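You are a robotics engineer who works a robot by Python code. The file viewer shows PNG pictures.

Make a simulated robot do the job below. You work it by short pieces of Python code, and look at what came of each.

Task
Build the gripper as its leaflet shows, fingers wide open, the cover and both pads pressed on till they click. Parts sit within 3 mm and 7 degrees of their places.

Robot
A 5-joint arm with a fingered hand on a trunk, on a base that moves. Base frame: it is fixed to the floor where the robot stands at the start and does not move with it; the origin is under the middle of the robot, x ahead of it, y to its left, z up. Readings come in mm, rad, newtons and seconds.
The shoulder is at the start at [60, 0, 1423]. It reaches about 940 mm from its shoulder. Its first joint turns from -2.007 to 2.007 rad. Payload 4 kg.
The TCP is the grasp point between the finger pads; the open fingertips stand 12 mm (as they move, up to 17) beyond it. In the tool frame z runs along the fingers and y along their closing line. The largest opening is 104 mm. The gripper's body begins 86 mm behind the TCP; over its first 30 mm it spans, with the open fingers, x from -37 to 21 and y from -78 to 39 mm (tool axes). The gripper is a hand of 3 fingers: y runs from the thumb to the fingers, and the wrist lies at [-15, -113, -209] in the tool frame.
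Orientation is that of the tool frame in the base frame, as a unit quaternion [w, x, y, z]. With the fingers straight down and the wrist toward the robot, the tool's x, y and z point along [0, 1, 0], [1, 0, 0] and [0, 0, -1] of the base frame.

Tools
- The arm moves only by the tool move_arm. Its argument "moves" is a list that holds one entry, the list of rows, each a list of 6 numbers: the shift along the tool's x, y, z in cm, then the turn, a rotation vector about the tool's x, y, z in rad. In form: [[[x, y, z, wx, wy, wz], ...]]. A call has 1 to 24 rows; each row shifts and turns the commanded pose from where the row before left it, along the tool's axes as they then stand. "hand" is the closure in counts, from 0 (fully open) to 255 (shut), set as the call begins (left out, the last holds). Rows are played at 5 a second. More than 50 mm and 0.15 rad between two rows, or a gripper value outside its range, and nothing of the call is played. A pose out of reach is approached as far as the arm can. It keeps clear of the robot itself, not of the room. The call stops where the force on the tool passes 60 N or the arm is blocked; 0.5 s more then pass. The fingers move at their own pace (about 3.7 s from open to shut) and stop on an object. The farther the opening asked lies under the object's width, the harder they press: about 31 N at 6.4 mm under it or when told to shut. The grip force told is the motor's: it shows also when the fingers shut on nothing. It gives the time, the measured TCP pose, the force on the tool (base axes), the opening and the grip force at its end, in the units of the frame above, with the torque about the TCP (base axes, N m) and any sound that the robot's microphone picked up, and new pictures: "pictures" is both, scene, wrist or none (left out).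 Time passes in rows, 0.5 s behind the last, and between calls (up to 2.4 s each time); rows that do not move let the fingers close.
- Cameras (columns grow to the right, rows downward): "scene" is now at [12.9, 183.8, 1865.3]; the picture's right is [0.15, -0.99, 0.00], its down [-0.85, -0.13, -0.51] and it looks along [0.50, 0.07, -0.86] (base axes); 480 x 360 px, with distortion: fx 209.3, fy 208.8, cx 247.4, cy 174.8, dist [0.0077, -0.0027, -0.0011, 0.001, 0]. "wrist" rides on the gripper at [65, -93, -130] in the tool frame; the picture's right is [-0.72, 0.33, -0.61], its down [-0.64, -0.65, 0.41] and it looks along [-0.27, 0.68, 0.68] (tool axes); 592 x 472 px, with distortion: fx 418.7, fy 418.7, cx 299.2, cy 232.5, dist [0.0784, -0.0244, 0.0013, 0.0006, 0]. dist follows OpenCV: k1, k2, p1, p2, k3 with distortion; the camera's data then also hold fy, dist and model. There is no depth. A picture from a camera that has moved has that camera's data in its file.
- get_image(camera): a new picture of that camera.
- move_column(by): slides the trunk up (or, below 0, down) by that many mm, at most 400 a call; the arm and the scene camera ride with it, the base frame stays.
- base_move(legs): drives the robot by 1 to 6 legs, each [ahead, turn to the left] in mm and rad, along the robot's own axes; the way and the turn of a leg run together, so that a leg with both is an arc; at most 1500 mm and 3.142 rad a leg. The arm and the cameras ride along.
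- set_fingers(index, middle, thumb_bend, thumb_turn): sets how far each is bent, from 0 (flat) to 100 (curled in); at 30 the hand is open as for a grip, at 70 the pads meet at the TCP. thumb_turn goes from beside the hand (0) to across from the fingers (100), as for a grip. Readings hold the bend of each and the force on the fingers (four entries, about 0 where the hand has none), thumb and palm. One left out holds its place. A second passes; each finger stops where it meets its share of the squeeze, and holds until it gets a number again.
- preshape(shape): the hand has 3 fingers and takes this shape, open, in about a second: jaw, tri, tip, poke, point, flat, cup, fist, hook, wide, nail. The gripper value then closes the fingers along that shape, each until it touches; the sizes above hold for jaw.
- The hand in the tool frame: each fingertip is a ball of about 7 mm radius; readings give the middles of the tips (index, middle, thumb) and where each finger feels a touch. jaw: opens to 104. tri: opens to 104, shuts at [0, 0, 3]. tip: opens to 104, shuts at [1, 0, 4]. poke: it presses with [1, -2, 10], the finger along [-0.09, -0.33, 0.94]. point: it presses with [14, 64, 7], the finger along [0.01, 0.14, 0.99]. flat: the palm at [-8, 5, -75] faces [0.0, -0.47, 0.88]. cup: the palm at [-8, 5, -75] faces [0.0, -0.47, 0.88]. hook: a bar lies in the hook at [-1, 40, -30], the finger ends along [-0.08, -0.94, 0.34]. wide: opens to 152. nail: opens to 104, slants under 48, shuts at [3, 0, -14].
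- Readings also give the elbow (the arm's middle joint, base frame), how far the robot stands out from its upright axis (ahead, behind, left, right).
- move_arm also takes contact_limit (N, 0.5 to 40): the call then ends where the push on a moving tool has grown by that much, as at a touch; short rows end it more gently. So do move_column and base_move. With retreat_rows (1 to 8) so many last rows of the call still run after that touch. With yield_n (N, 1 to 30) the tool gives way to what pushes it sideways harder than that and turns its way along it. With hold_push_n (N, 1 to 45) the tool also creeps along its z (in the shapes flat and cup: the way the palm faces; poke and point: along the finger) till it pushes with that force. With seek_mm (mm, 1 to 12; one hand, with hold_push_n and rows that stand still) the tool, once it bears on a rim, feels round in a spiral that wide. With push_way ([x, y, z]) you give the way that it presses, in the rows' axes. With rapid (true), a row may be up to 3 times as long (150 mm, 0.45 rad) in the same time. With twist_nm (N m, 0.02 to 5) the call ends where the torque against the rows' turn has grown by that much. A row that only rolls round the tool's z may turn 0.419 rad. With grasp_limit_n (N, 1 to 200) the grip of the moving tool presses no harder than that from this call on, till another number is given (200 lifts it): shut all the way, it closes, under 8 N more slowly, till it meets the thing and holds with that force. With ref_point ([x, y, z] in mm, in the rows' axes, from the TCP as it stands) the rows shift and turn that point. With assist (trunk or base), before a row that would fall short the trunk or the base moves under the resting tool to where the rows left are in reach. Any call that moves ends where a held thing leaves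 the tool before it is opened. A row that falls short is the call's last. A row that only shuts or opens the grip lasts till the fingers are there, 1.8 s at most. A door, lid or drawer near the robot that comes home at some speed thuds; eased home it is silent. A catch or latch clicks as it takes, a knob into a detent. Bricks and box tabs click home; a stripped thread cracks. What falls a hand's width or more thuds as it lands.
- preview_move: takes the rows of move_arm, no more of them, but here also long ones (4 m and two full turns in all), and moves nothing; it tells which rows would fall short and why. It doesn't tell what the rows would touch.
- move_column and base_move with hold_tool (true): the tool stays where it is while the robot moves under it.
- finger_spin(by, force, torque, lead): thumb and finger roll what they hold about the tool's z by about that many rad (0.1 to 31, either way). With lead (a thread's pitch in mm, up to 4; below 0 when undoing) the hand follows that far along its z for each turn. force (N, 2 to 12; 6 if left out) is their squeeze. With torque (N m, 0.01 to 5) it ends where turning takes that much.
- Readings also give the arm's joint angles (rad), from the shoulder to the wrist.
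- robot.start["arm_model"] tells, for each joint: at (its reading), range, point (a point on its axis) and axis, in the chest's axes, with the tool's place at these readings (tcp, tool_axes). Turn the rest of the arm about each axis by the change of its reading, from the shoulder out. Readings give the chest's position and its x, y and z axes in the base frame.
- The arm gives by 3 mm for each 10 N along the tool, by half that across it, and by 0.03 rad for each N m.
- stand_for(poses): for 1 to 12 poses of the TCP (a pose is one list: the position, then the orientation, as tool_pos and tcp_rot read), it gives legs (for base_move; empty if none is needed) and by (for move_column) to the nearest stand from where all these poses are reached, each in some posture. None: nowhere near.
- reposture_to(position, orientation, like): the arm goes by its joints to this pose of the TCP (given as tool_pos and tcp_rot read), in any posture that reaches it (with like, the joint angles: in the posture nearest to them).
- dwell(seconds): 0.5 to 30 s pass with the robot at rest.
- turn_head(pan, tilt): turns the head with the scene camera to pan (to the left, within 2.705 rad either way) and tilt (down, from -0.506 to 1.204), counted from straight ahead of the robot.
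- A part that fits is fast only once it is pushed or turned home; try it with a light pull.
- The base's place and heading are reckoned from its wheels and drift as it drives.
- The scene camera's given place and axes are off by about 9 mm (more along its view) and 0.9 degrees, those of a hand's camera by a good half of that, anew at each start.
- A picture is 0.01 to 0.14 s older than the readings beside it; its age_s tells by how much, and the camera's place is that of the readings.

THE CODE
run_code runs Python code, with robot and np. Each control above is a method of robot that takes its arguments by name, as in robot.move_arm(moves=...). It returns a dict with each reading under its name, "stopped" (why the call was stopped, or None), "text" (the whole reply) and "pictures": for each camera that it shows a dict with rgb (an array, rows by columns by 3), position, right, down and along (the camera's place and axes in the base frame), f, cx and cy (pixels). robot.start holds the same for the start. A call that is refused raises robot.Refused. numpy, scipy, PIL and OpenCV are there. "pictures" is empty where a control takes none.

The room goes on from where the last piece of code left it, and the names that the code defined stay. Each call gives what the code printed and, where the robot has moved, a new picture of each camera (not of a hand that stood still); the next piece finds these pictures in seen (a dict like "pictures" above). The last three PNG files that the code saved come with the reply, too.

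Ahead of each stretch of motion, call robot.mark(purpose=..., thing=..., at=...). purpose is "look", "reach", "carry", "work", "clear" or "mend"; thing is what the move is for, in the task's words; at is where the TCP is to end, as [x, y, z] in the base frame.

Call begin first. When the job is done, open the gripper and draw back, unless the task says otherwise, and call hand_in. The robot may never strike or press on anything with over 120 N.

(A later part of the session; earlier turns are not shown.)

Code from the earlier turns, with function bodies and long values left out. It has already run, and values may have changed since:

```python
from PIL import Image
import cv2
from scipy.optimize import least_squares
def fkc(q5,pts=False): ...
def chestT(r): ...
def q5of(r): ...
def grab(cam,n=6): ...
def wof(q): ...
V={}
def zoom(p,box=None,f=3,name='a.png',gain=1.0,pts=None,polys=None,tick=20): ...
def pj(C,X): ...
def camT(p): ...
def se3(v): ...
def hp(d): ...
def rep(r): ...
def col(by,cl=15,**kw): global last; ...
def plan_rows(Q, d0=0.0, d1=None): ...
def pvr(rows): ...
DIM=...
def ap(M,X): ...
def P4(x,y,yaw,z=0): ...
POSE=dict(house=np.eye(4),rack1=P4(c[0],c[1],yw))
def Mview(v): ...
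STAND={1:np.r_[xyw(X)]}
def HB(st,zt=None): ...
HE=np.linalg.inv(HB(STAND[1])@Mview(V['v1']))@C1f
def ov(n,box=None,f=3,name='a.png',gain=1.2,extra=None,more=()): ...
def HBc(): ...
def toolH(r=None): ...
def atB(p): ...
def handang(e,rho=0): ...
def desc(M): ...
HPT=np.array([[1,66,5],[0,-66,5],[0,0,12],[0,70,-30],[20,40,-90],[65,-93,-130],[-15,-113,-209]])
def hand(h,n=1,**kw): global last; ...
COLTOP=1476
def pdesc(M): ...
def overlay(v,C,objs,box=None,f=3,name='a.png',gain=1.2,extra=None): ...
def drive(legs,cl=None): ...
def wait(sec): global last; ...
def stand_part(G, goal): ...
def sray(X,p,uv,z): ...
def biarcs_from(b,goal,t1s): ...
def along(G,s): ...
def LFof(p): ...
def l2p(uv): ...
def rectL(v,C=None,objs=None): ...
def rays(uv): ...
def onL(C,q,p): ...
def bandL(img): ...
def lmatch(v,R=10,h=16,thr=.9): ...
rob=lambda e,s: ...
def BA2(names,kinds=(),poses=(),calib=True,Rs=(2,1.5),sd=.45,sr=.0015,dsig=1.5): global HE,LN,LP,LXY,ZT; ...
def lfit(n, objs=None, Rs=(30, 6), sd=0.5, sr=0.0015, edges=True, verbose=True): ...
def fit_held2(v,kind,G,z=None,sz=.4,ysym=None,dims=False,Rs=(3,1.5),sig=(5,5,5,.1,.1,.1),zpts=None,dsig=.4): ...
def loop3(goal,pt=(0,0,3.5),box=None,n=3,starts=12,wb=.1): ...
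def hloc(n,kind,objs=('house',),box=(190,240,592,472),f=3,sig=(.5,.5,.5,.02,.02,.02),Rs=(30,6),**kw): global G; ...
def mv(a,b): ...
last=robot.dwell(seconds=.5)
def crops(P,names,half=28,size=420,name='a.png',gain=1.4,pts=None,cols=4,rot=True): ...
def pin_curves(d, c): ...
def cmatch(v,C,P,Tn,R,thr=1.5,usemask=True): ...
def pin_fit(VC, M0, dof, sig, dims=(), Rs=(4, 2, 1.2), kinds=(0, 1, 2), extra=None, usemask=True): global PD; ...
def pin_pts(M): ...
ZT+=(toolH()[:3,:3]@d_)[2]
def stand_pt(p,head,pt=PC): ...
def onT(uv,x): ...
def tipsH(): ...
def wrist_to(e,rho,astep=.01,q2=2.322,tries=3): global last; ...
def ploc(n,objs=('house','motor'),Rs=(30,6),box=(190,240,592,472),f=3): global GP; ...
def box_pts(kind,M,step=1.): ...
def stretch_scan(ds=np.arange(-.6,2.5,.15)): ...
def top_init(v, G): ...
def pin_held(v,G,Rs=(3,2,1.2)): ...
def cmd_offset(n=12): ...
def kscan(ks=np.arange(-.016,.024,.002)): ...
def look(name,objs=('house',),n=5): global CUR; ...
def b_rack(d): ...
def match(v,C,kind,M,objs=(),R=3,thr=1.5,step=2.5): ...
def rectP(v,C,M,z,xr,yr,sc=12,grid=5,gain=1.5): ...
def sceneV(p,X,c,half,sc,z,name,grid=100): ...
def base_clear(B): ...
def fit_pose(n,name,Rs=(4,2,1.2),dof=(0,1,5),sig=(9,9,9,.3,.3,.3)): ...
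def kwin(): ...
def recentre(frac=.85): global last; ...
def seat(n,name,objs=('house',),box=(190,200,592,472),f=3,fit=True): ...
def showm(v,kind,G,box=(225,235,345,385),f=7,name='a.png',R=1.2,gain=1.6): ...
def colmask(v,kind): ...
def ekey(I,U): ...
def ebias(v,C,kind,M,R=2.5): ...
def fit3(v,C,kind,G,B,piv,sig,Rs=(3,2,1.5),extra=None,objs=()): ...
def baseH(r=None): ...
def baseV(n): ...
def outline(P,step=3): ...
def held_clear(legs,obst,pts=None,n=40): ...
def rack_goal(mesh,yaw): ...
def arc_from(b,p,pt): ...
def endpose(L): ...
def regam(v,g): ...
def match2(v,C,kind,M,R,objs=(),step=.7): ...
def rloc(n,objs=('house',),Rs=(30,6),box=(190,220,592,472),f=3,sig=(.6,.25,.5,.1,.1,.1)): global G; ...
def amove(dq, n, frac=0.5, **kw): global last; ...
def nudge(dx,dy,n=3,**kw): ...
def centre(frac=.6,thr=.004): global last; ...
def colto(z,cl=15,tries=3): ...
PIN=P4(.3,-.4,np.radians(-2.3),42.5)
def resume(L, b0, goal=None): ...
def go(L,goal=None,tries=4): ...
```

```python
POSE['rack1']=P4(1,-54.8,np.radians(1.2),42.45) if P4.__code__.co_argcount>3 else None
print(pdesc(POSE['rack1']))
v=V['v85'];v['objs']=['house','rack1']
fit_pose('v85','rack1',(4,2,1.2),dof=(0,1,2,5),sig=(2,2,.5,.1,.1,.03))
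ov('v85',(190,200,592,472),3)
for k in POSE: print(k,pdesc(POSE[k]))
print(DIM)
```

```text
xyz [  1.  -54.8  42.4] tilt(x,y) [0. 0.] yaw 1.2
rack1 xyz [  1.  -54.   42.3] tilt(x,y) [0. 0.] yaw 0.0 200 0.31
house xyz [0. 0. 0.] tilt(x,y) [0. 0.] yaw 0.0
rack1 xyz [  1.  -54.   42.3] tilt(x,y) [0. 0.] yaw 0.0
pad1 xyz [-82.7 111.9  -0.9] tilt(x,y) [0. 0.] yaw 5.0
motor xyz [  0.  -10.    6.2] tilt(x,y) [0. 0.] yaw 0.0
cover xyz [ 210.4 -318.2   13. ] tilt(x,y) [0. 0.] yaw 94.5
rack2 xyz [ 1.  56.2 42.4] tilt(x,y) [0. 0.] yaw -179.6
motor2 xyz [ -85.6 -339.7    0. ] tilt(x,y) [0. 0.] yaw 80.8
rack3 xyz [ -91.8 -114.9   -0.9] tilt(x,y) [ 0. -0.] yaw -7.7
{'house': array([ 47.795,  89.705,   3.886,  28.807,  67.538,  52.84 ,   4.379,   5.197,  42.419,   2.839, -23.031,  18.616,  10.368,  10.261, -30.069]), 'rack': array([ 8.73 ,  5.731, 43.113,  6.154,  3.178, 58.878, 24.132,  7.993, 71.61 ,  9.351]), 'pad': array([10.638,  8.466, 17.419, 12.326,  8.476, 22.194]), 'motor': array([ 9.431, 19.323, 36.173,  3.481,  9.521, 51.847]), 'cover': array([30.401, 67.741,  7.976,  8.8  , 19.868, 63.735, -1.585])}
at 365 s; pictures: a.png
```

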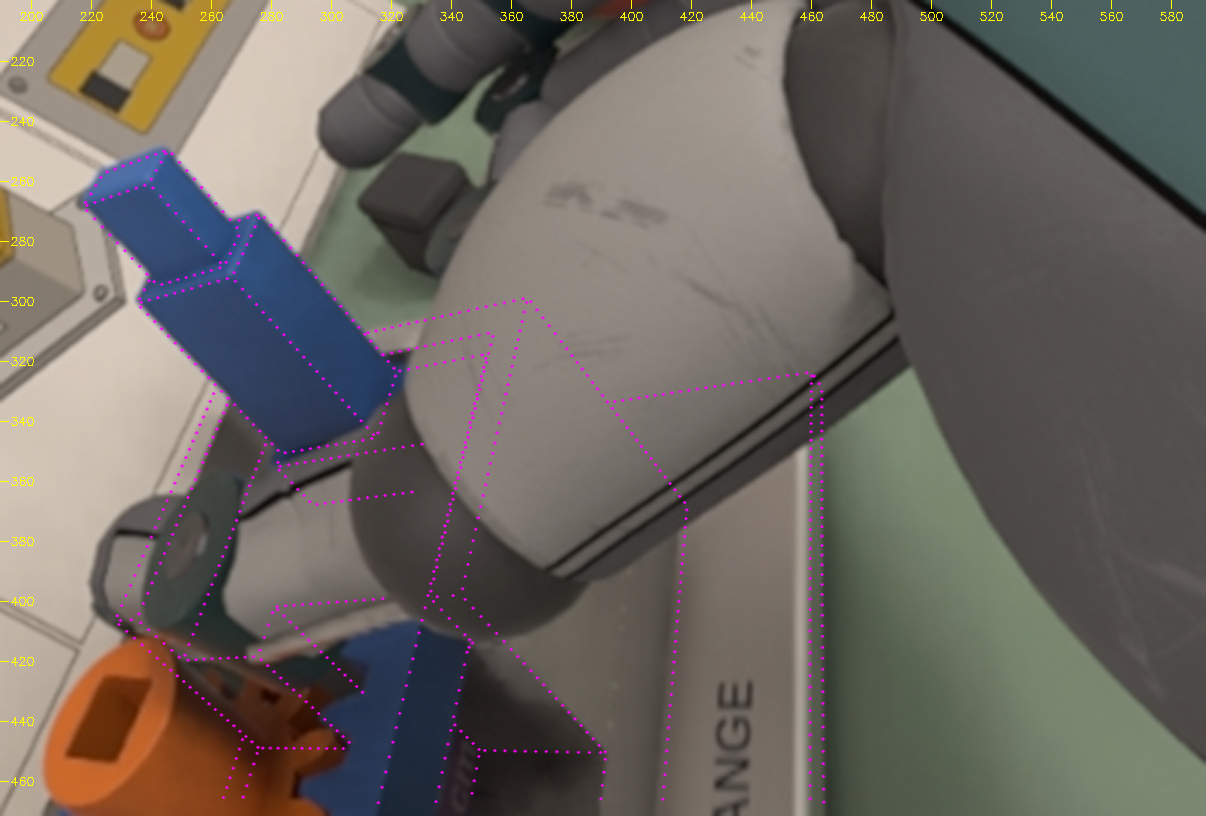

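```python
print(HPT)
for n in ['v10','v11','v12','v13','v14','v24','v28','v29','v30','v32']: print(n,desc(HB(STAND[V[n]['st']])@Mview(V[n])))
import os;print([f for f in os.listdir('.') if f.endswith('.png')][:50],os.getcwd())
```

```text
[[   1   66    5]
 [   0  -66    5]
 [   0    0   12]
 [   0   70  -30]
 [  20   40  -90]
 [  65  -93 -130]
 [ -15 -113 -209]]
v10 xyz [  75.5 -404.9   87.6] head 52.3 e 12.2 rho 3.5
v11 xyz [  76.6 -403.4   49.3] head 52.4 e 12.2 rho 3.5
v12 xyz [ 101.7 -310.6   48.3] head 69.5 e 12.2 rho 3.4
v13 xyz [ 112.2 -293.7   49.4] head 74.3 e 12.2 rho 3.5
v14 xyz [ 113.4 -285.    49.5] head 76.5 e 12.2 rho 3.5
v24 xyz [ -44.9 -342.9   94.4] head 17.6 e 12.3 rho 3.4
v28 xyz [ -73.9 -372.8   93.9] head 73.8 e 12.3 rho 3.3
v29 xyz [ -86.5 -342.1   95.3] head 78.4 e 12.3 rho 3.3
v30 xyz [ -86.2 -342.4   29. ] head 78.4 e 12.2 rho 3.3
v32 xyz [ -87.3 -340.7   32.6] head 78.4 e 12.2 rho 3.3
['a.png', 'c.png', 'b.png'] /workdir/runs/start0
at 365 s; pictures: none, as the robot has not moved
```

```python
crops([210,-318,16],['v10','v11','v12','v13','v14','v24'],half=60,size=500,cols=3,name='a.png')
print(list(V.keys()))
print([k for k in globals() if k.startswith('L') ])
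zoom(V['v12']['w'],None,2,'b.png');
```

```text
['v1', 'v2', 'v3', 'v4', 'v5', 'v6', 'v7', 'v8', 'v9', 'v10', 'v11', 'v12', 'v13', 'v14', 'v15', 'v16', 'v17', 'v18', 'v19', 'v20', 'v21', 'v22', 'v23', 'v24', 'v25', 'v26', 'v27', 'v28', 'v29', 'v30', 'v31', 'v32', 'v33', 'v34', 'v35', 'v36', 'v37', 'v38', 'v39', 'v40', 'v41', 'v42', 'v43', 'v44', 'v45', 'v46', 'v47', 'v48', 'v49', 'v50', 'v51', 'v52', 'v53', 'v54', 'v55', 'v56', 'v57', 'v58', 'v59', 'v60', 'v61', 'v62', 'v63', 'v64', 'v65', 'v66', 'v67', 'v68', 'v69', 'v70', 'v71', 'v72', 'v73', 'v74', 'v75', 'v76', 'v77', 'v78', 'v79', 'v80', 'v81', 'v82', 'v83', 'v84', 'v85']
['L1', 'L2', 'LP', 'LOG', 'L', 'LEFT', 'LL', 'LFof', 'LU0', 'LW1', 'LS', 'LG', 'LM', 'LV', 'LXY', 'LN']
at 365 s; pictures: a.png, b.png
```

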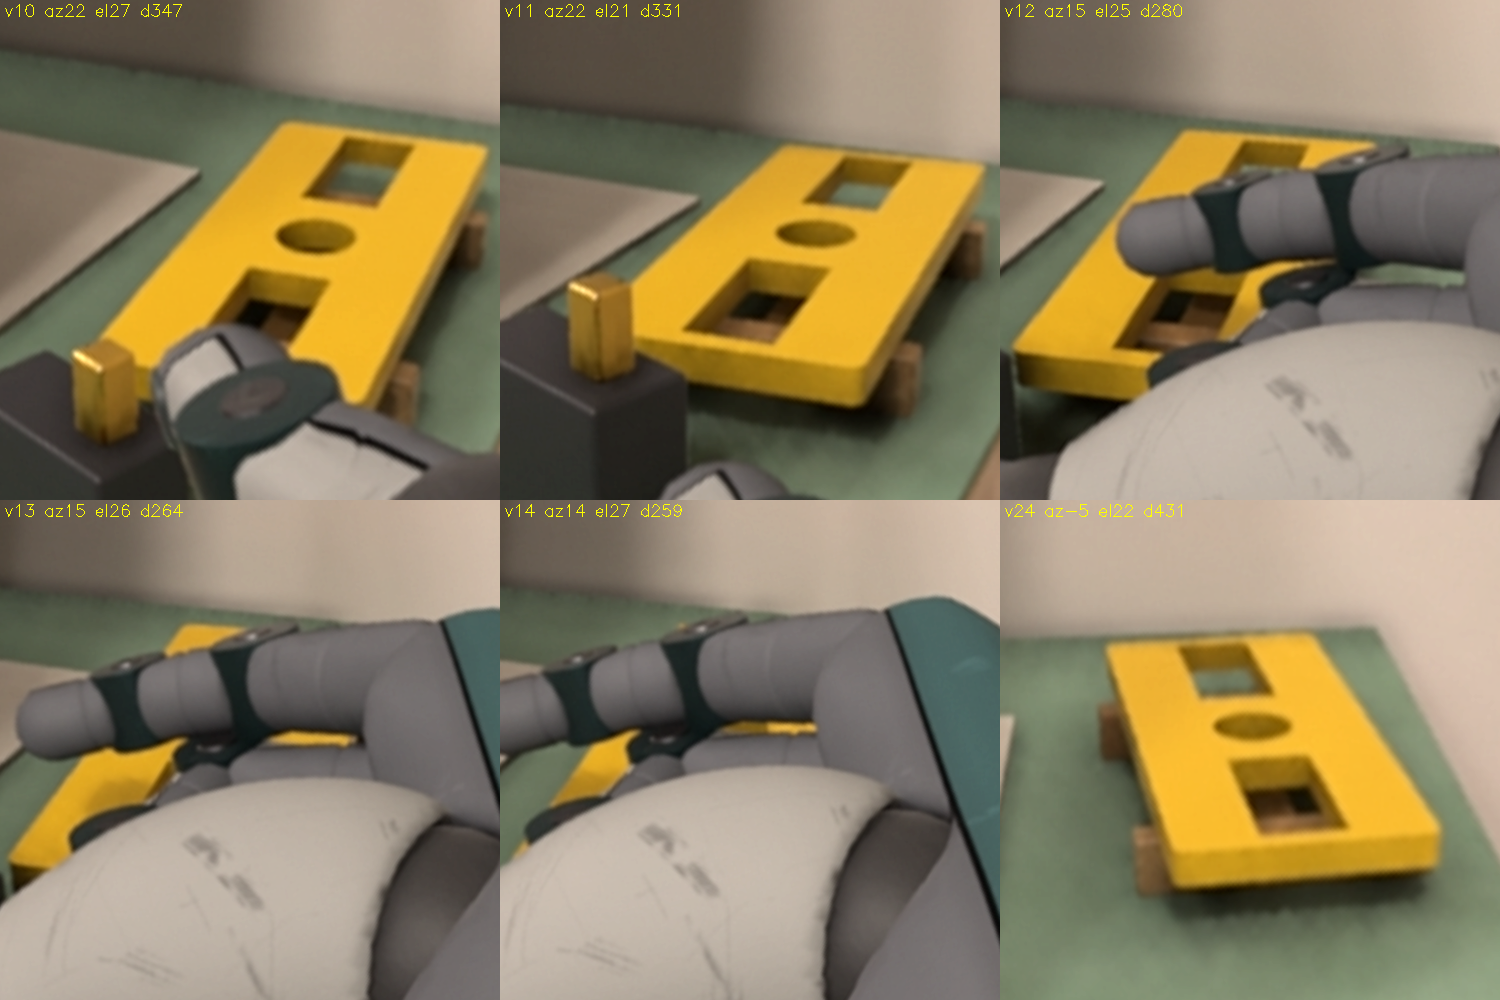

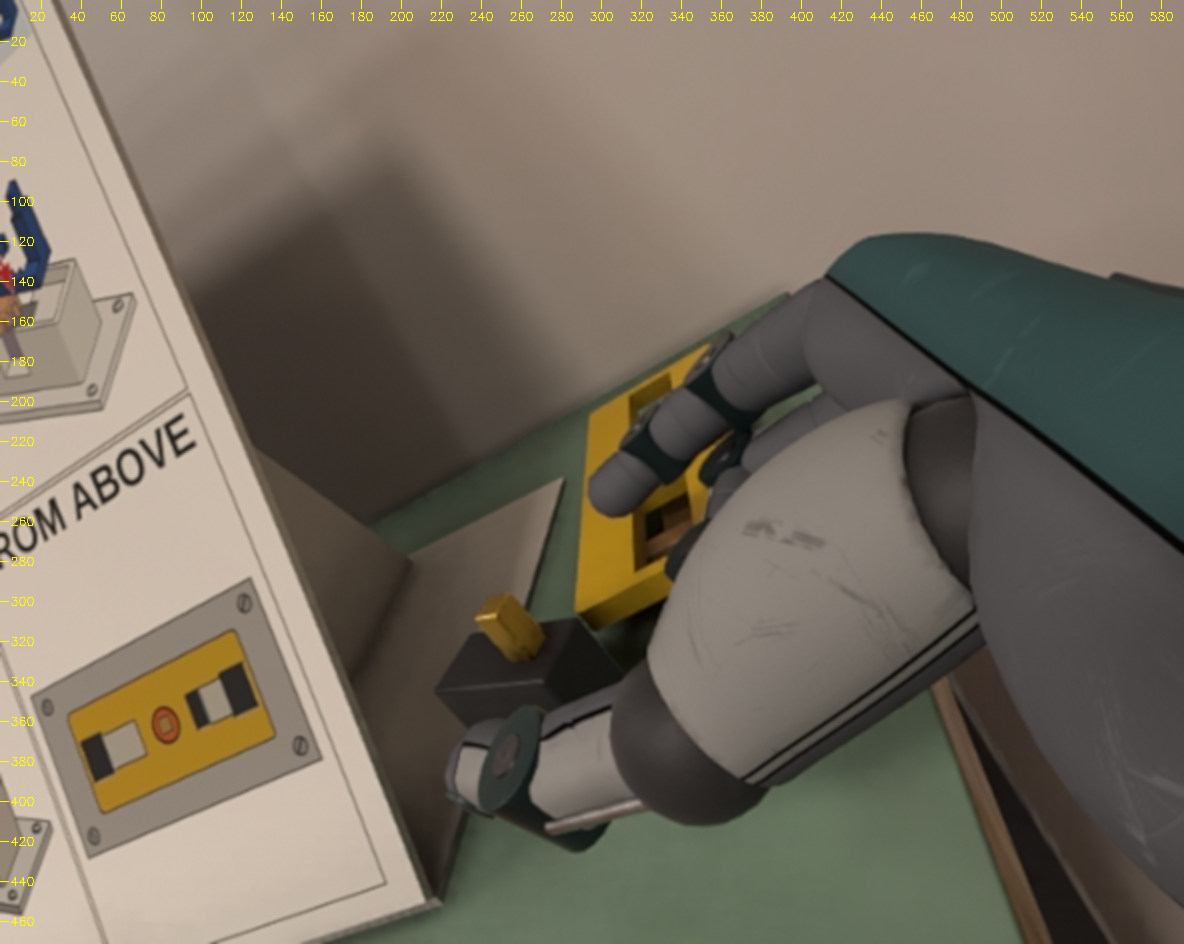

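```python
def predw(e,rho,q=None):
    q=q5of(last) if q is None else q;w=wof(q);t=handang(np.radians(e),np.radians(rho));d=t-w[3:]
    X=HBc()@chestT(last);M=X@fkc(q+np.r_[0,0,0,d]);M0=X@fkc(q5of(last));M=M.copy();M[:3,3]+=toolH()[:3,3]-M0[:3,3];M[2,3]+=COLTOP-last['chest position'][2];return M,d
for e,r in [(12.6,.3),(9,4.2),(8.5,4.2),(8,4.2),(7,4.2),(6,0),(5,0),(12,8),(12,12),(12,16)]:
    M,d=predw(e,r);print(e,r,desc(M),d.round(3))
print(robot.start['arm_model'])
```

```text
12.6 0.3 xyz [ -3.2 -56.1  94.1] head -2.9 e 12.6 rho 0.3 [-0.001 -0.002]
9 4.2 xyz [ -1.8 -57.1 115. ] head -2.9 e 9.0 rho 4.2 [-0.093 -0.018]
8.5 4.2 xyz [ -1.8 -57.2 116.8] head -2.9 e 8.5 rho 4.2 [-0.1   -0.012]
8 4.2 xyz [ -1.8 -57.2 118.6] head -3.0 e 8.0 rho 4.2 [-0.106 -0.007]
7 4.2 xyz [ -1.8 -57.4 122.2] head -3.1 e 7.0 rho 4.2 [-0.12   0.004]
6 0 xyz [ -2.3 -58.  117.6] head -3.4 e 6.0 rho -0.0 [-0.09   0.073]
5 0 xyz [ -2.3 -58.2 121.2] head -3.5 e 5.0 rho -0.0 [-0.104  0.083]
12 8 xyz [ -1.5 -56.4 111.7] head -2.2 e 12.0 rho 8.0 [-0.093 -0.102]
12 12 xyz [ -1.2 -56.3 119.9] head -2.0 e 12.0 rho 12.0 [-0.136 -0.157]
12 16 xyz [ -1.1 -56.2 128.1] head -1.9 e 12.0 rho 16.0 [-0.18  -0.212]
{'at': [-0.6531, 2.59024, 0.0, 0.91926, 0.0, -2.0101, 0.10297], 'range': [[-1.95477, 1.95477], [-0.31416, 2.70526], [0.0, 0.0], [0.03491, 2.56563], [0.0, 0.0], [-2.00713, 2.00713], [-3.00197, 3.00197]], 'point': [[60.0, -0.2, -99.9], [60.0, -0.2, 0.1], [102.4, 32.2, -86.7], [175.9, 88.5, -308.6], [171.2, 84.9, -427.9], [102.3, 32.3, -652.9], [157.7, 74.7, -647.9]], 'axis': [[0.0, 0.0001, -1.0], [-0.6076, 0.7942, 0.0001], [0.0, 0.0, 0.0], [-0.6076, 0.7942, 0.0001], [0.0, 0.0, 0.0], [-0.6076, 0.7942, 0.0001], [0.7922, 0.6061, 0.0713]], 'slides': [False, False, False, False, False, False, False], 'tcp':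 [279.3, 191.2, -669.6], 'tool_axes': [[-0.6102, 0.7856, 0.1027], [0.4817, 0.265, 0.8353], [0.629, 0.5591, -0.5401]]}
at 365 s; pictures: none, as the robot has not moved
```

```python
robot.mark(purpose='clear',thing='front rack',at=atB([-2,-57,118]))
colto(COLTOP,5)
M,d=predw(8,4.2)
amove([0,0,0,d[0],d[1]],8)
print(desc(toolH()))
```

```text
q2 2.327 win (np.float64(-0.008), np.float64(0.012))
t 365.0 tcp [520.0, 281.5, 872.3] q [-1.246  2.327  0.3   -0.883  1.435] col 1452.0 F [0.4, -0.4, -0.8] w 66.3 0.0 []
t 367.1 tcp [519.6, 281.9, 896.8] q [-1.246  2.33   0.291 -0.878  1.435] col 1476.0 F [-0.4, 0.1, -0.3] w 66.3 0.1 []
q2 2.33 win (np.float64(-0.008), np.float64(0.02))
t 367.8 tcp [521.5, 281.7, 897.6] q [-1.248  2.344  0.264 -0.871  1.433] col 1475.9 F [-0.3, 0.9, 0.2] w 66.3 0.1 ["stopped in row 2: the arm was blocked (arm near the robot's body); the commanded pose is now the measured one"]
xyz [ -1.6 -56.3  95.7] head -2.7 e 12.3 rho 0.5
at 368 s; pictures: scene, wrist
```

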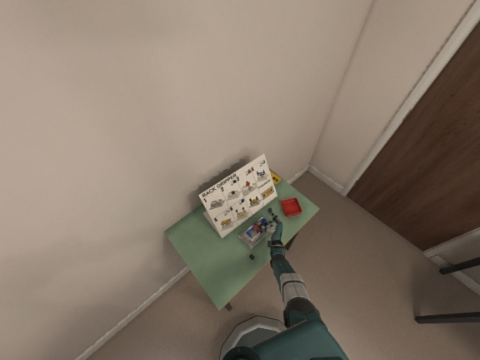

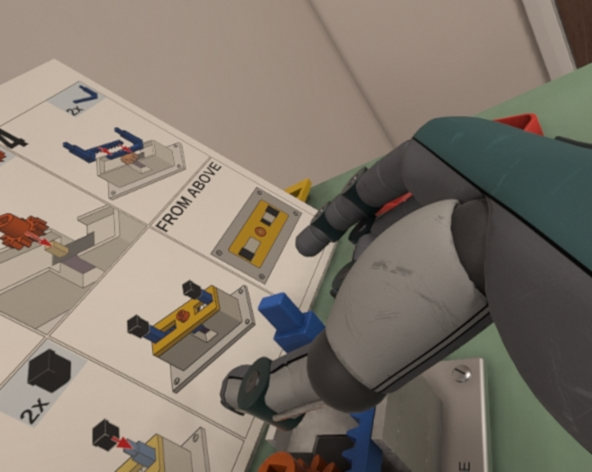

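```python
M,d=predw(8,4.2)
amove([0,0,0,d[0],d[1]],3,frac=.35)
print(desc(toolH()))
```

```text
q2 2.344 win (np.float64(-0.012), np.float64(0.048))
t 368.1 tcp [521.6, 281.6, 897.5] q [-1.248  2.344  0.264 -0.873  1.433] col 1475.9 F [0.2, -0.1, 0.4] w 66.3 0.1 ["out of reach, approached as far as the arm can: row 1 (row 1: the arm would meet the robot's body; short by 8.0 mm and 0.035 rad)"]
xyz [ -1.4 -56.4  96.1] head -2.7 e 12.3 rho 0.6
at 368 s; pictures: scene, wrist
```

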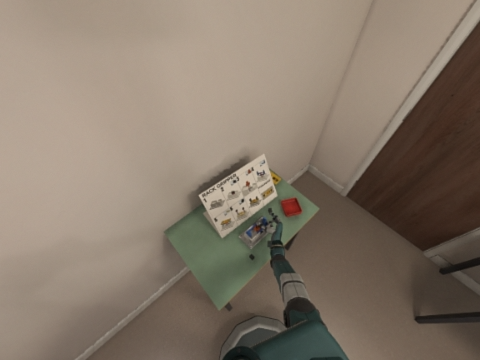

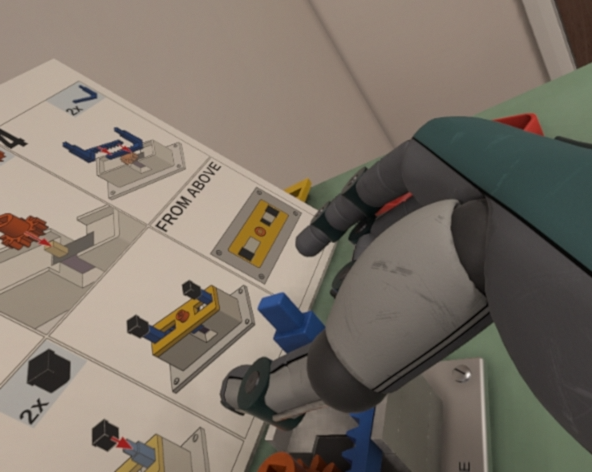

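```python
q=q5of(last);S=np.array([0,1,-1.96,.96,0])
for dw in [.045,-.02,-.035,-.045,-.1]:
    ks=np.arange(-.04,.06,.002);print(dw,''.join('.' if pvr(plan_rows([q+S*k+np.array([0,0,0,dw,0])])) else 'o' for k in ks))
print('     ',''.join('|' if abs(k)<1e-6 else ' ' for k in ks))
```

```text
0.045 ...............ooooooooooooooooooooooooooooooooooo
-0.02 .......oooooooooooooooooooooooo......ooooooooooooo
-0.035 ............ooooooooooooooooo.........oooooooooooo
-0.045 ..............oooooooooooooooooooooooooooooooooooo
-0.1 ................ooooooooooooooooooooooooooooooooo.
                          |
at 368 s; pictures: scene, wrist
```

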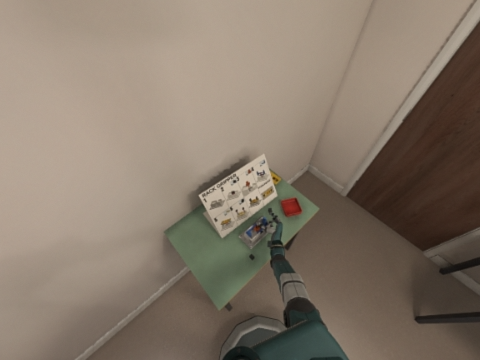

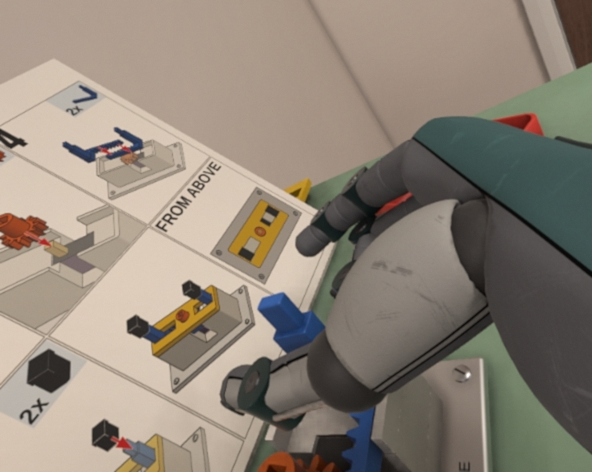

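```python
def wmove(e,rho,n=2,k=0.):
    global last
    M,d=predw(e,rho);q=q5of(last);S=np.array([0,1,-1.96,.96,0]);rows=plan_rows([q+S*k+np.r_[0,0,0,d]*(i+1)/n for i in range(n)])
    if pvr(rows): print('preview refuses',pvr(rows));return False
    last=robot.move_arm(moves=[rows],pictures='none');rep(last);print(desc(toolH()));return True
wmove(8,4.2,2,-.002)
```

```text
t 369.0 tcp [522.2, 281.3, 920.7] q [-1.246  2.32   0.309 -0.988  1.428] col 1475.7 F [-0.4, 0.3, -1.2] w 66.3 0.1 []
xyz [ -0.8 -58.6 118.6] head -3.0 e 8.2 rho 4.1
at 369 s; pictures: scene, wrist
```

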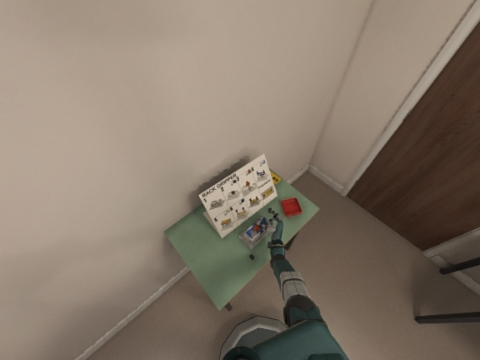

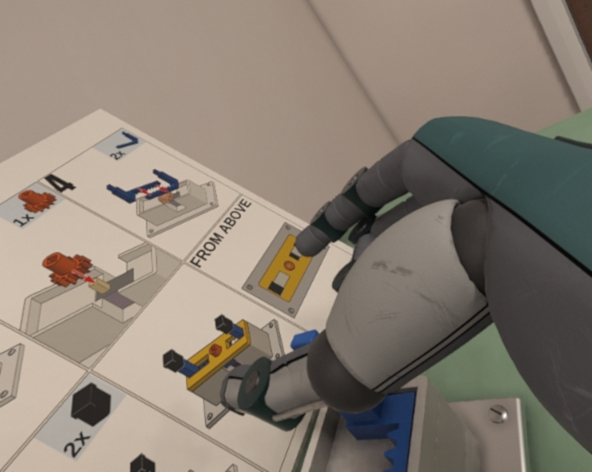

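```python
look('v86',['house']);lfit('v86',Rs=(30,6))
Mc=POSE['cover']
for hd in [94.5,92,90,88,85]:
    for dep in [-22,-10,0]:
        p=ap(Mc,[dep,0,0])[0];g=stand_pt(p,np.radians(hd),(-5.5,0,-7));print(hd,dep,g.round(2),base_clear(g[None]).round(0))
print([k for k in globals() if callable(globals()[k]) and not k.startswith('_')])
print(last['head pan, tilt'])
```

```text
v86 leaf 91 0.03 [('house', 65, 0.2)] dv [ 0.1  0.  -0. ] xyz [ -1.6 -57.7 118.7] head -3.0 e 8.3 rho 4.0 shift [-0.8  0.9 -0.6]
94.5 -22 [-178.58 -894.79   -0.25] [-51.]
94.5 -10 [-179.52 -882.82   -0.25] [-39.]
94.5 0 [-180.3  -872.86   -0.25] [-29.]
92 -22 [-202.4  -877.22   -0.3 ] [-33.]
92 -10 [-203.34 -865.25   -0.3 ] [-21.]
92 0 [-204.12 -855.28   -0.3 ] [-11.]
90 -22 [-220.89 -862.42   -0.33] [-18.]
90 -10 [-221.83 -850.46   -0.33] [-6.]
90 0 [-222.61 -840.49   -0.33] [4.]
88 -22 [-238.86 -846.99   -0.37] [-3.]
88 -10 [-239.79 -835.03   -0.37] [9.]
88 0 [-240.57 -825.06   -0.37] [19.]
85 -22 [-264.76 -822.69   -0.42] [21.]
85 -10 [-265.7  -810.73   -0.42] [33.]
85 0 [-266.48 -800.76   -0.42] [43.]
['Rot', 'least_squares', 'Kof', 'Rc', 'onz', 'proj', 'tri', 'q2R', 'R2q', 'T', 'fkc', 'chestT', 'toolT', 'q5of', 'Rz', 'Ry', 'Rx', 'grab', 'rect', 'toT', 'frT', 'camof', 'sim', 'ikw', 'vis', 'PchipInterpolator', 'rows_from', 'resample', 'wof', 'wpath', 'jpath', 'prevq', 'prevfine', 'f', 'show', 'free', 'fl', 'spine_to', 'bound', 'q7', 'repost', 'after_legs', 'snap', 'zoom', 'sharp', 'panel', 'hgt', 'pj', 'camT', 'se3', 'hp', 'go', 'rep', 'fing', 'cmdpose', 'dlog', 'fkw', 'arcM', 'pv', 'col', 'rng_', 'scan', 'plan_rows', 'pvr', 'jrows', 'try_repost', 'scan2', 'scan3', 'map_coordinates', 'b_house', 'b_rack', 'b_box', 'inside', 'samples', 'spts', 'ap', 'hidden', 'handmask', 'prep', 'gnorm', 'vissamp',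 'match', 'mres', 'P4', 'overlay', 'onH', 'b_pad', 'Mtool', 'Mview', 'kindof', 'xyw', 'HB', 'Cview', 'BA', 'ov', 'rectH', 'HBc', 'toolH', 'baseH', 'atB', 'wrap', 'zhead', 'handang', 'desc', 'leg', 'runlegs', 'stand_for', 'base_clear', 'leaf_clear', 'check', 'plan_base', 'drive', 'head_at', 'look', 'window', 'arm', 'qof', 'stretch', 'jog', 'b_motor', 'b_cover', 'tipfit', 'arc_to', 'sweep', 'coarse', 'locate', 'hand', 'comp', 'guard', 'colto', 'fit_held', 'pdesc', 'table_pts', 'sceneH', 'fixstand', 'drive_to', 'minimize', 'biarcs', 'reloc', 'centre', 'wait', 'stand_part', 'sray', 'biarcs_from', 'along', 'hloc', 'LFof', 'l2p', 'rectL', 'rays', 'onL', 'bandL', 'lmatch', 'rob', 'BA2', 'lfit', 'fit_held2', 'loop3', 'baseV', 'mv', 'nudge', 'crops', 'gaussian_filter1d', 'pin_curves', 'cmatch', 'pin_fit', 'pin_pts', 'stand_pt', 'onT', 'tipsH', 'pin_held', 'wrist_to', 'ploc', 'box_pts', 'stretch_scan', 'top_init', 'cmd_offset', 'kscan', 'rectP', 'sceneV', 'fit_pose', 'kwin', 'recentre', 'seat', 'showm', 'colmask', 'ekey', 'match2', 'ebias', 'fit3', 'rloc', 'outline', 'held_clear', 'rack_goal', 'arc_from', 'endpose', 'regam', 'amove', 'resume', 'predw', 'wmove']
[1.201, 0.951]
at 369 s; pictures: none, as the robot has not moved
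```

```python
p=grab('scene',5) 
zoom(p,(200,60,480,360),4,'a.png',1.2);
```

```text
at 369 s; pictures: a.png
```

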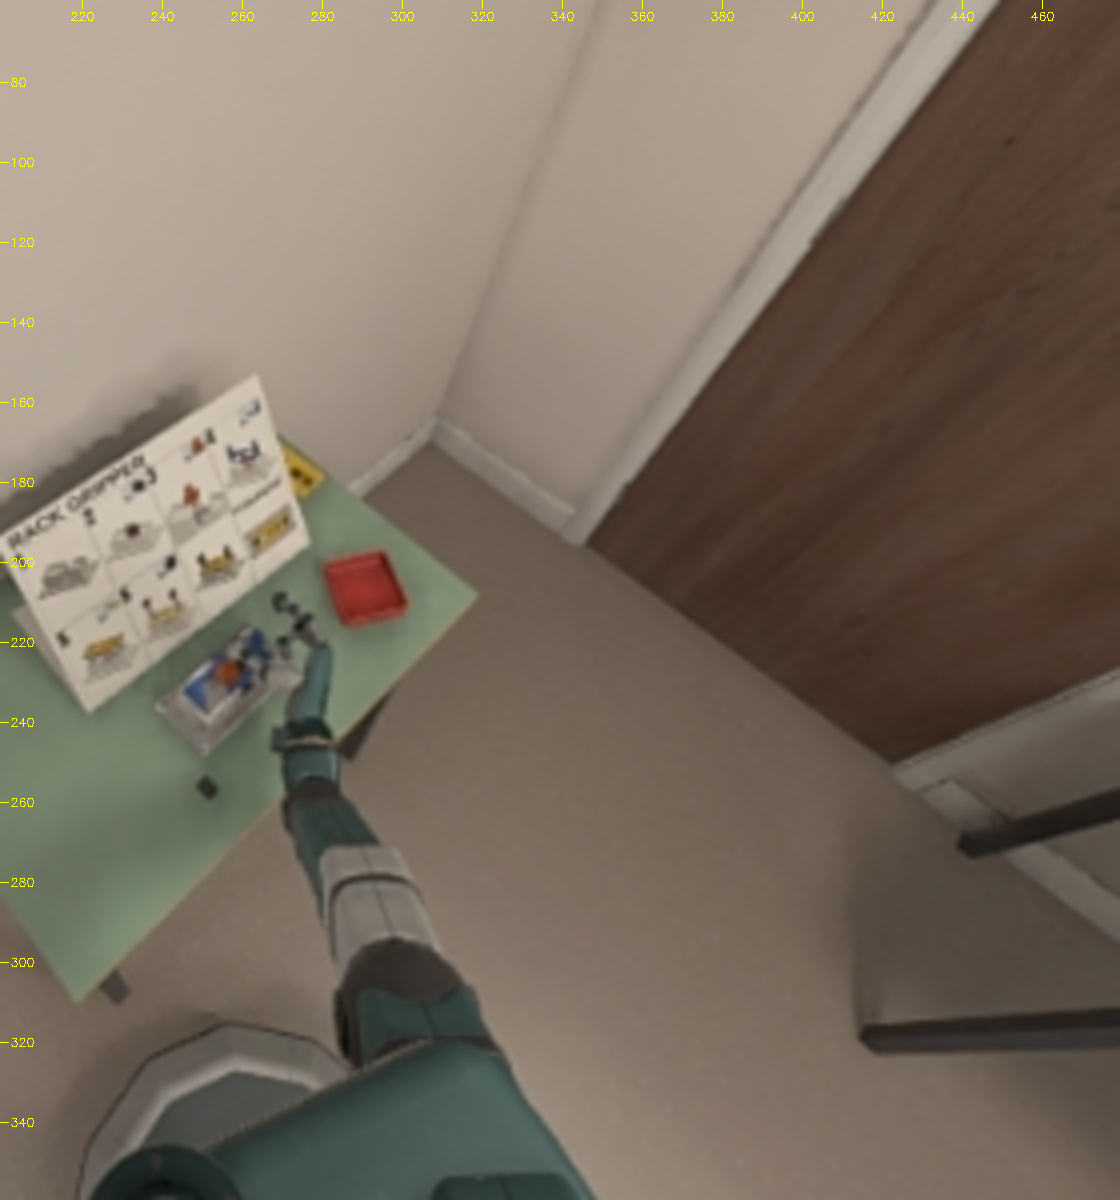

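```python
X=HBc()@camT(p);print(X[:3,3],ZT)
def spj(X,P,p=p):
    Y=(np.atleast_2d(P)-X[:3,3])@X[:3,:3];x=Y[:,0]/Y[:,2];y=Y[:,1]/Y[:,2];k=p['dist'];r2=x*x+y*y;g=1+k[0]*r2+k[1]*r2*r2
    return np.c_[(x*g+2*k[2]*x*y+k[3]*(r2+2*x*x))*p['f']+p['cx'],(y*g+k[2]*(r2+2*y*y)+2*k[3]*x*y)*p['fy']+p['cy']]
px=lambda a,b:np.array([200+(a+.5)/4-.5,60+(b+.5)/4-.5])
prs=[((-147,-369,-1),px(479,595)),((-147,376,-1),px(78,1001)),((0,0,69),px(228,674)),((-82.7,111.9,12),px(207,788)),((-47.8,89.7,3),px(204,754)),((47.8,89.7,3),px(157,706))]
P=np.array([a for a,b in prs],float);U=np.array([b for a,b in prs]);print((spj(X,P)-U).round(1))
o=least_squares(lambda x:np.r_[(spj(X@se3(x),P)-U).ravel()/.4,x[:3]/7,x[3:]/.012],np.zeros(6),x_scale='jac');print(o.x,(o.fun[:12]*.4).round(1));XS=X@se3(o.x);SCE=se3(o.x)
for u in [px(436,444),px(565,538),px(580,547),px(595,545),px(740,652),px(890,765),px(893,772),px(920,793),px(1050,895),px(360,500)]: print(sray(X,p,u,-ZT).round(0),sray(XS,p,u,-ZT).round(0))
sceneV(p,XS,(-300,-700),(800,700),.7,-ZT,'b.png')
```

```text
[-266.905  338.609 1124.429] 801.2708960418951
[[ 1.  -1.9]
 [ 4.3 -2.6]
 [ 3.  -3.1]
 [ 3.7 -1.9]
 [ 2.8 -0.9]
 [ 2.4 -1.8]]
[10.409 -3.416  8.279  0.003  0.    -0.012] [-0.7  0.4  0.  -0.1  0.4 -1.3  0.7  0.2 -0.1  1.  -0.4 -0.2]
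[  299. -1155.  -801.] [  308. -1179.  -801.]
[ -126. -1153.  -801.] [ -117. -1183.  -801.]
[ -168. -1158.  -801.] [ -159. -1189.  -801.]
[ -191. -1192.  -801.] [ -183. -1223.  -801.]
[ -593. -1185.  -801.] [ -586. -1220.  -801.]
[ -949. -1173.  -801.] [ -943. -1212.  -801.]
[ -959. -1162.  -801.] [ -954. -1201.  -801.]
[-1018. -1158.  -801.] [-1013. -1199.  -801.]
[-1278. -1142.  -801.] [-1275. -1185.  -801.]
[ 324. -849. -801.] [ 330. -871. -801.]
at 369 s; pictures: b.png
```

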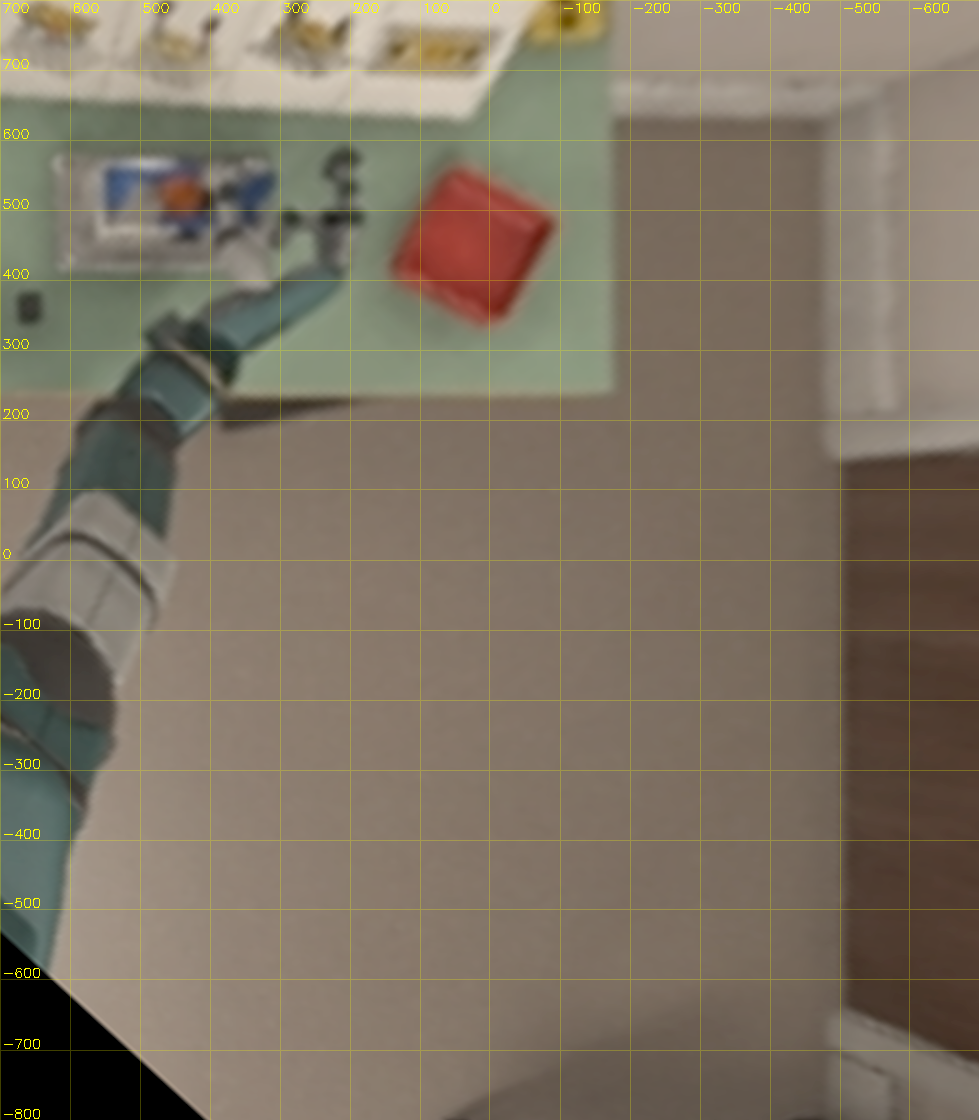

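```python
def predq(dq):
    q=q5of(last);X=HBc()@chestT(last);M=X@fkc(q+np.array(dq,float));M0=X@fkc(q);M=M.copy();M[:3,3]+=toolH()[:3,3]-M0[:3,3];return M
def jmove(dq,n,k=-.002,dry=False,**kw):
    global last
    q=q5of(last);S=np.array([0,1,-1.96,.96,0]);dq=np.array(dq,float);rows=plan_rows([q+S*k+dq*(i+1)/n for i in range(n)])
    bad=pvr(rows)
    if bad or dry: print('preview refuses' if bad else 'preview ok',bad);return False
    last=robot.move_arm(moves=[rows],pictures='none',**kw);rep(last);print(desc(toolH()));return True
for a in [.05,.1,.2,.3,.35]: print(a,desc(predq([0,0,a,-a,0])))
for n in [3,4,6]: jmove([0,0,.35,-.35,0],n,dry=True)
```

```text
0.05 xyz [-12.9 -48.  108.7] head -3.0 e 8.2 rho 4.1
0.1 xyz [-24.5 -38.1  99.5] head -3.0 e 8.2 rho 4.1
0.2 xyz [-48.6 -17.4  83.4] head -3.0 e 8.2 rho 4.1
0.3 xyz [-73.9   4.2  70.6] head -3.0 e 8.2 rho 4.1
0.35 xyz [-86.8  15.3  65.5] head -3.0 e 8.2 rho 4.1
preview refuses [1, 2, 3]
preview refuses [1, 2, 3, 4]
preview ok []
at 369 s; pictures: scene, wrist
```

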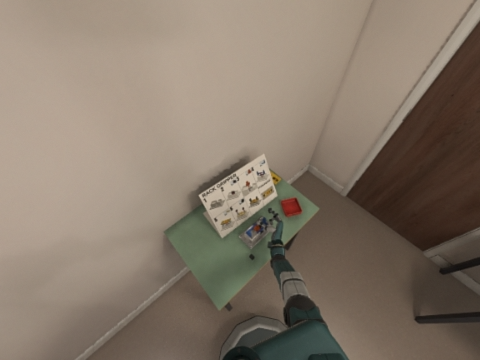

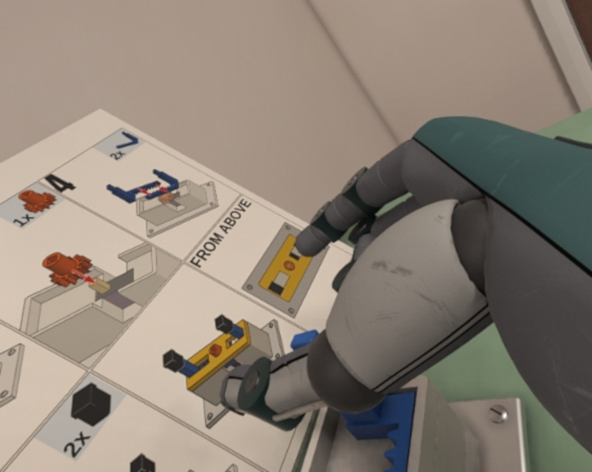

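```python
robot.mark(purpose='clear',thing='front rack',at=atB([-74,4,71]))
jmove([0,0,.3,-.3,0],6)
```

```text
t 370.2 tcp [455.2, 296.9, 883.0] q [-1.246  2.313  0.545 -1.215  1.428] col 1475.8 F [-0.1, 0.0, 1.0] w 66.3 0.0 ["out of reach, approached as far as the arm can: row 5 (row 5: the arm would meet the robot's body; short by 11.0 mm and 0.0 rad)"]
xyz [-54.5 -12.4  80.6] head -3.0 e 8.2 rho 4.0
at 370 s; pictures: scene, wrist
```

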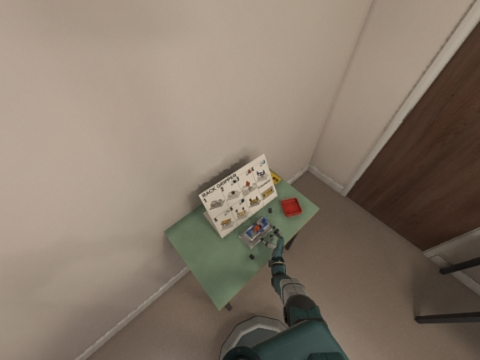

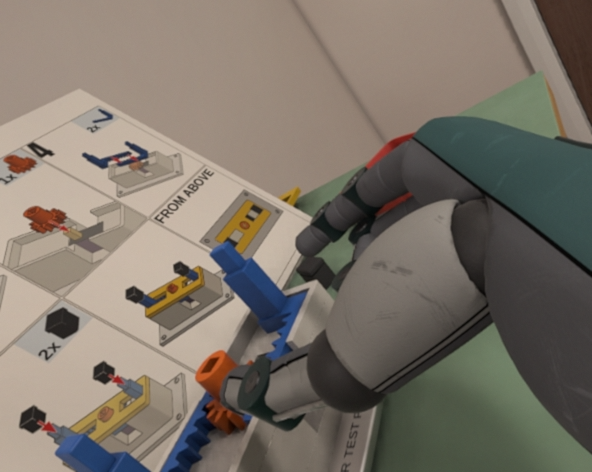

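```python
v=look('v87',['house']);lfit('v87',Rs=(30,6));v['objs']=['house','rack1','rack2']
for k in ['rack1','rack2']: fit_pose('v87',k,(3,2,1.2),dof=(0,1,5),sig=(2,2,.5,.1,.1,.02))
ov('v87',(20,200,420,472),3,extra=pin_pts(PIN))
robot.mark(purpose='reach',thing='cover',at=atB([212,-335,22]))
last=robot.preshape(shape='wide');rep(last);print(last['fingertips'],last['bend'])
```

```text
v87 leaf 106 0.03 [('house', 147, 0.28)] dv [ 1.   0.1 -0.1] xyz [-53.7 -13.   81.6] head -3.1 e 8.2 rho 4.0 shift [ 0.8 -0.6 -0.6]
rack1 xyz [  1.9 -54.7  42.3] tilt(x,y) [0. 0.] yaw -0.4 242 0.21
rack2 xyz [ 2.9 55.3 42.4] tilt(x,y) [0. 0.] yaw -179.4 52 0.19
t 371.1 tcp [455.5, 297.2, 883.1] q [-1.248  2.313  0.543 -1.213  1.428] col 1475.8 F [0.1, 0.3, -0.6] w 150.5 0.1 []
[[6.1, 80.7, -13.3], [-10.1, 77.7, -11.4], [-1.0, -82.5, -12.6]] [15.0, 20.0, 0.0, 100.0]
at 371 s; pictures: scene, wrist, a.png
```

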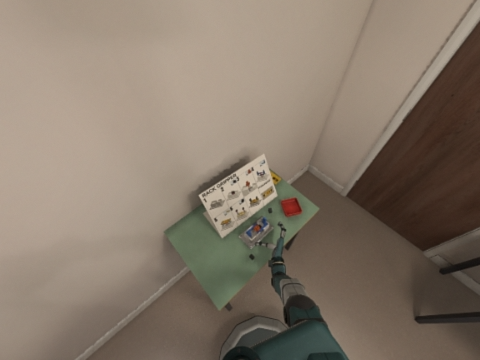

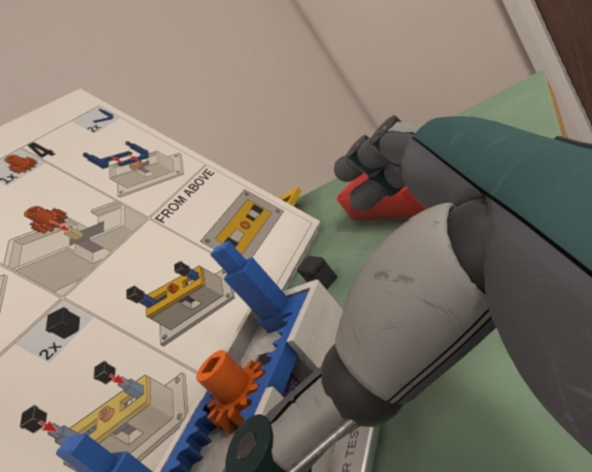

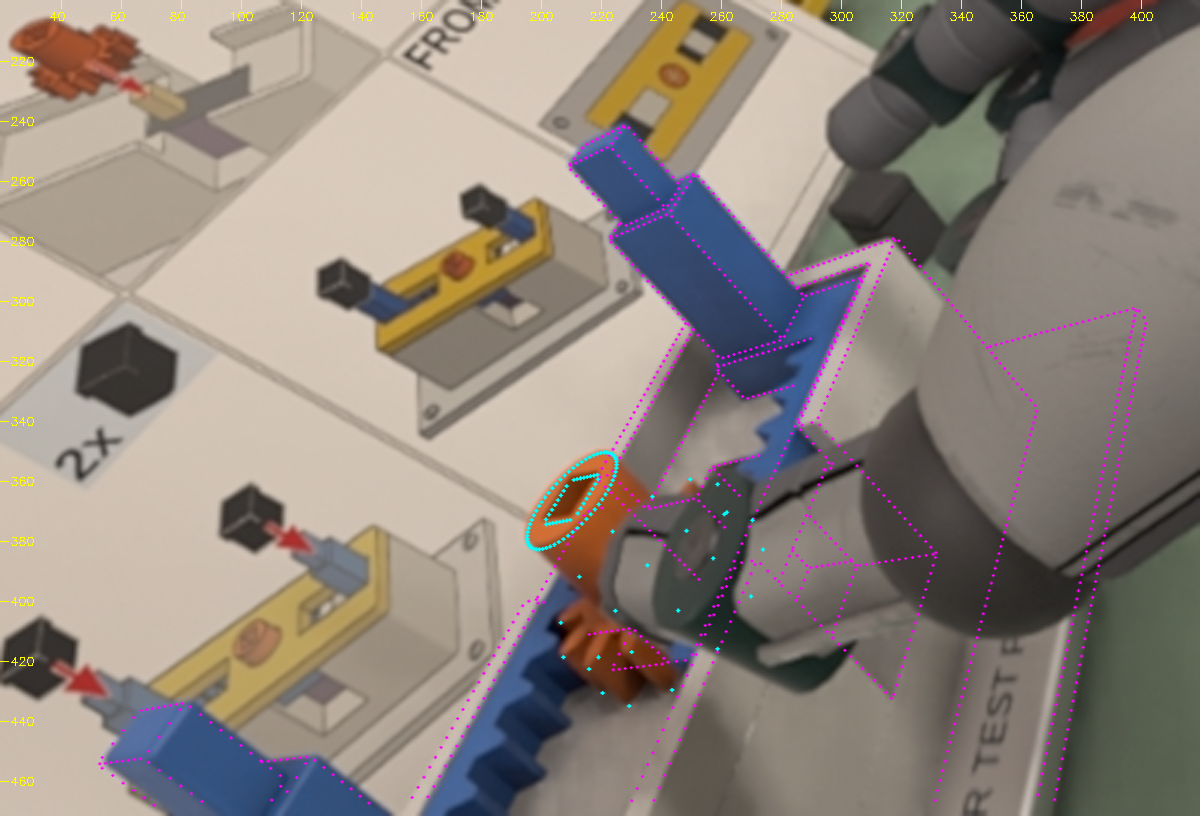

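```python
v=look('v88',['house']);lfit('v88',Rs=(30,6));v['objs']=['house','rack1','rack2']
def rectT(v,x,yr=(-110,110),zr=(-110,30),sc=5,grid=10):
    ys=np.arange(yr[0],yr[1],1/sc);zs=np.arange(zr[1],zr[0],-1/sc);Z,Y=np.meshgrid(zs,ys,indexing='ij');X=np.stack([0*Y+x,Y,Z],-1)
    U=pj(HE,X.reshape(-1,3)).reshape(len(zs),len(ys),2).astype(np.float32);im=np.clip(cv2.remap(v['w']['rgb'],U[...,0],U[...,1],cv2.INTER_CUBIC)*1.4,0,255).astype(np.uint8);o=im.copy()
    for y in range(yr[0],yr[1],grid): c=int((y-yr[0])*sc);cv2.line(o,(c,0),(c,len(zs)),(255,255,0),1);cv2.putText(im,'%d'%y,(c+1,12),0,.4,(255,0,0),1);cv2.putText(o,'%d'%y,(c+1,12),0,.4,(255,0,0),1)
    for z in range(zr[0],zr[1],grid): c=int((zr[1]-z)*sc);cv2.line(o,(0,c),(len(ys),c),(255,255,0),1);cv2.putText(im,'%d'%z,(1,c-1),0,.4,(255,0,0),1);cv2.putText(o,'%d'%z,(1,c-1),0,.4,(255,0,0),1)
    return cv2.addWeighted(im,.7,o,.3,0)
Image.fromarray(np.vstack([rectT(v,-1),rectT(v,10)])).save('a.png')
zoom(v['w'],(180,90,560,472),3,'b.png',1.3,pts=pj(HE,np.array(last['fingertips'])));print(pj(HE,np.array(last['fingertips'])))
```

```text
v88 leaf 107 0.03 [('house', 173, 0.26)] dv [ 0.9  0.1 -0.1] xyz [-53.3 -12.9  81.7] head -3.0 e 8.2 rho 4.0 shift [-0.8 -0.4 -1.4]
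[[345.573 169.059]
 [362.556 194.822]
 [205.781 544.192]]
at 371 s; pictures: a.png, b.png
```

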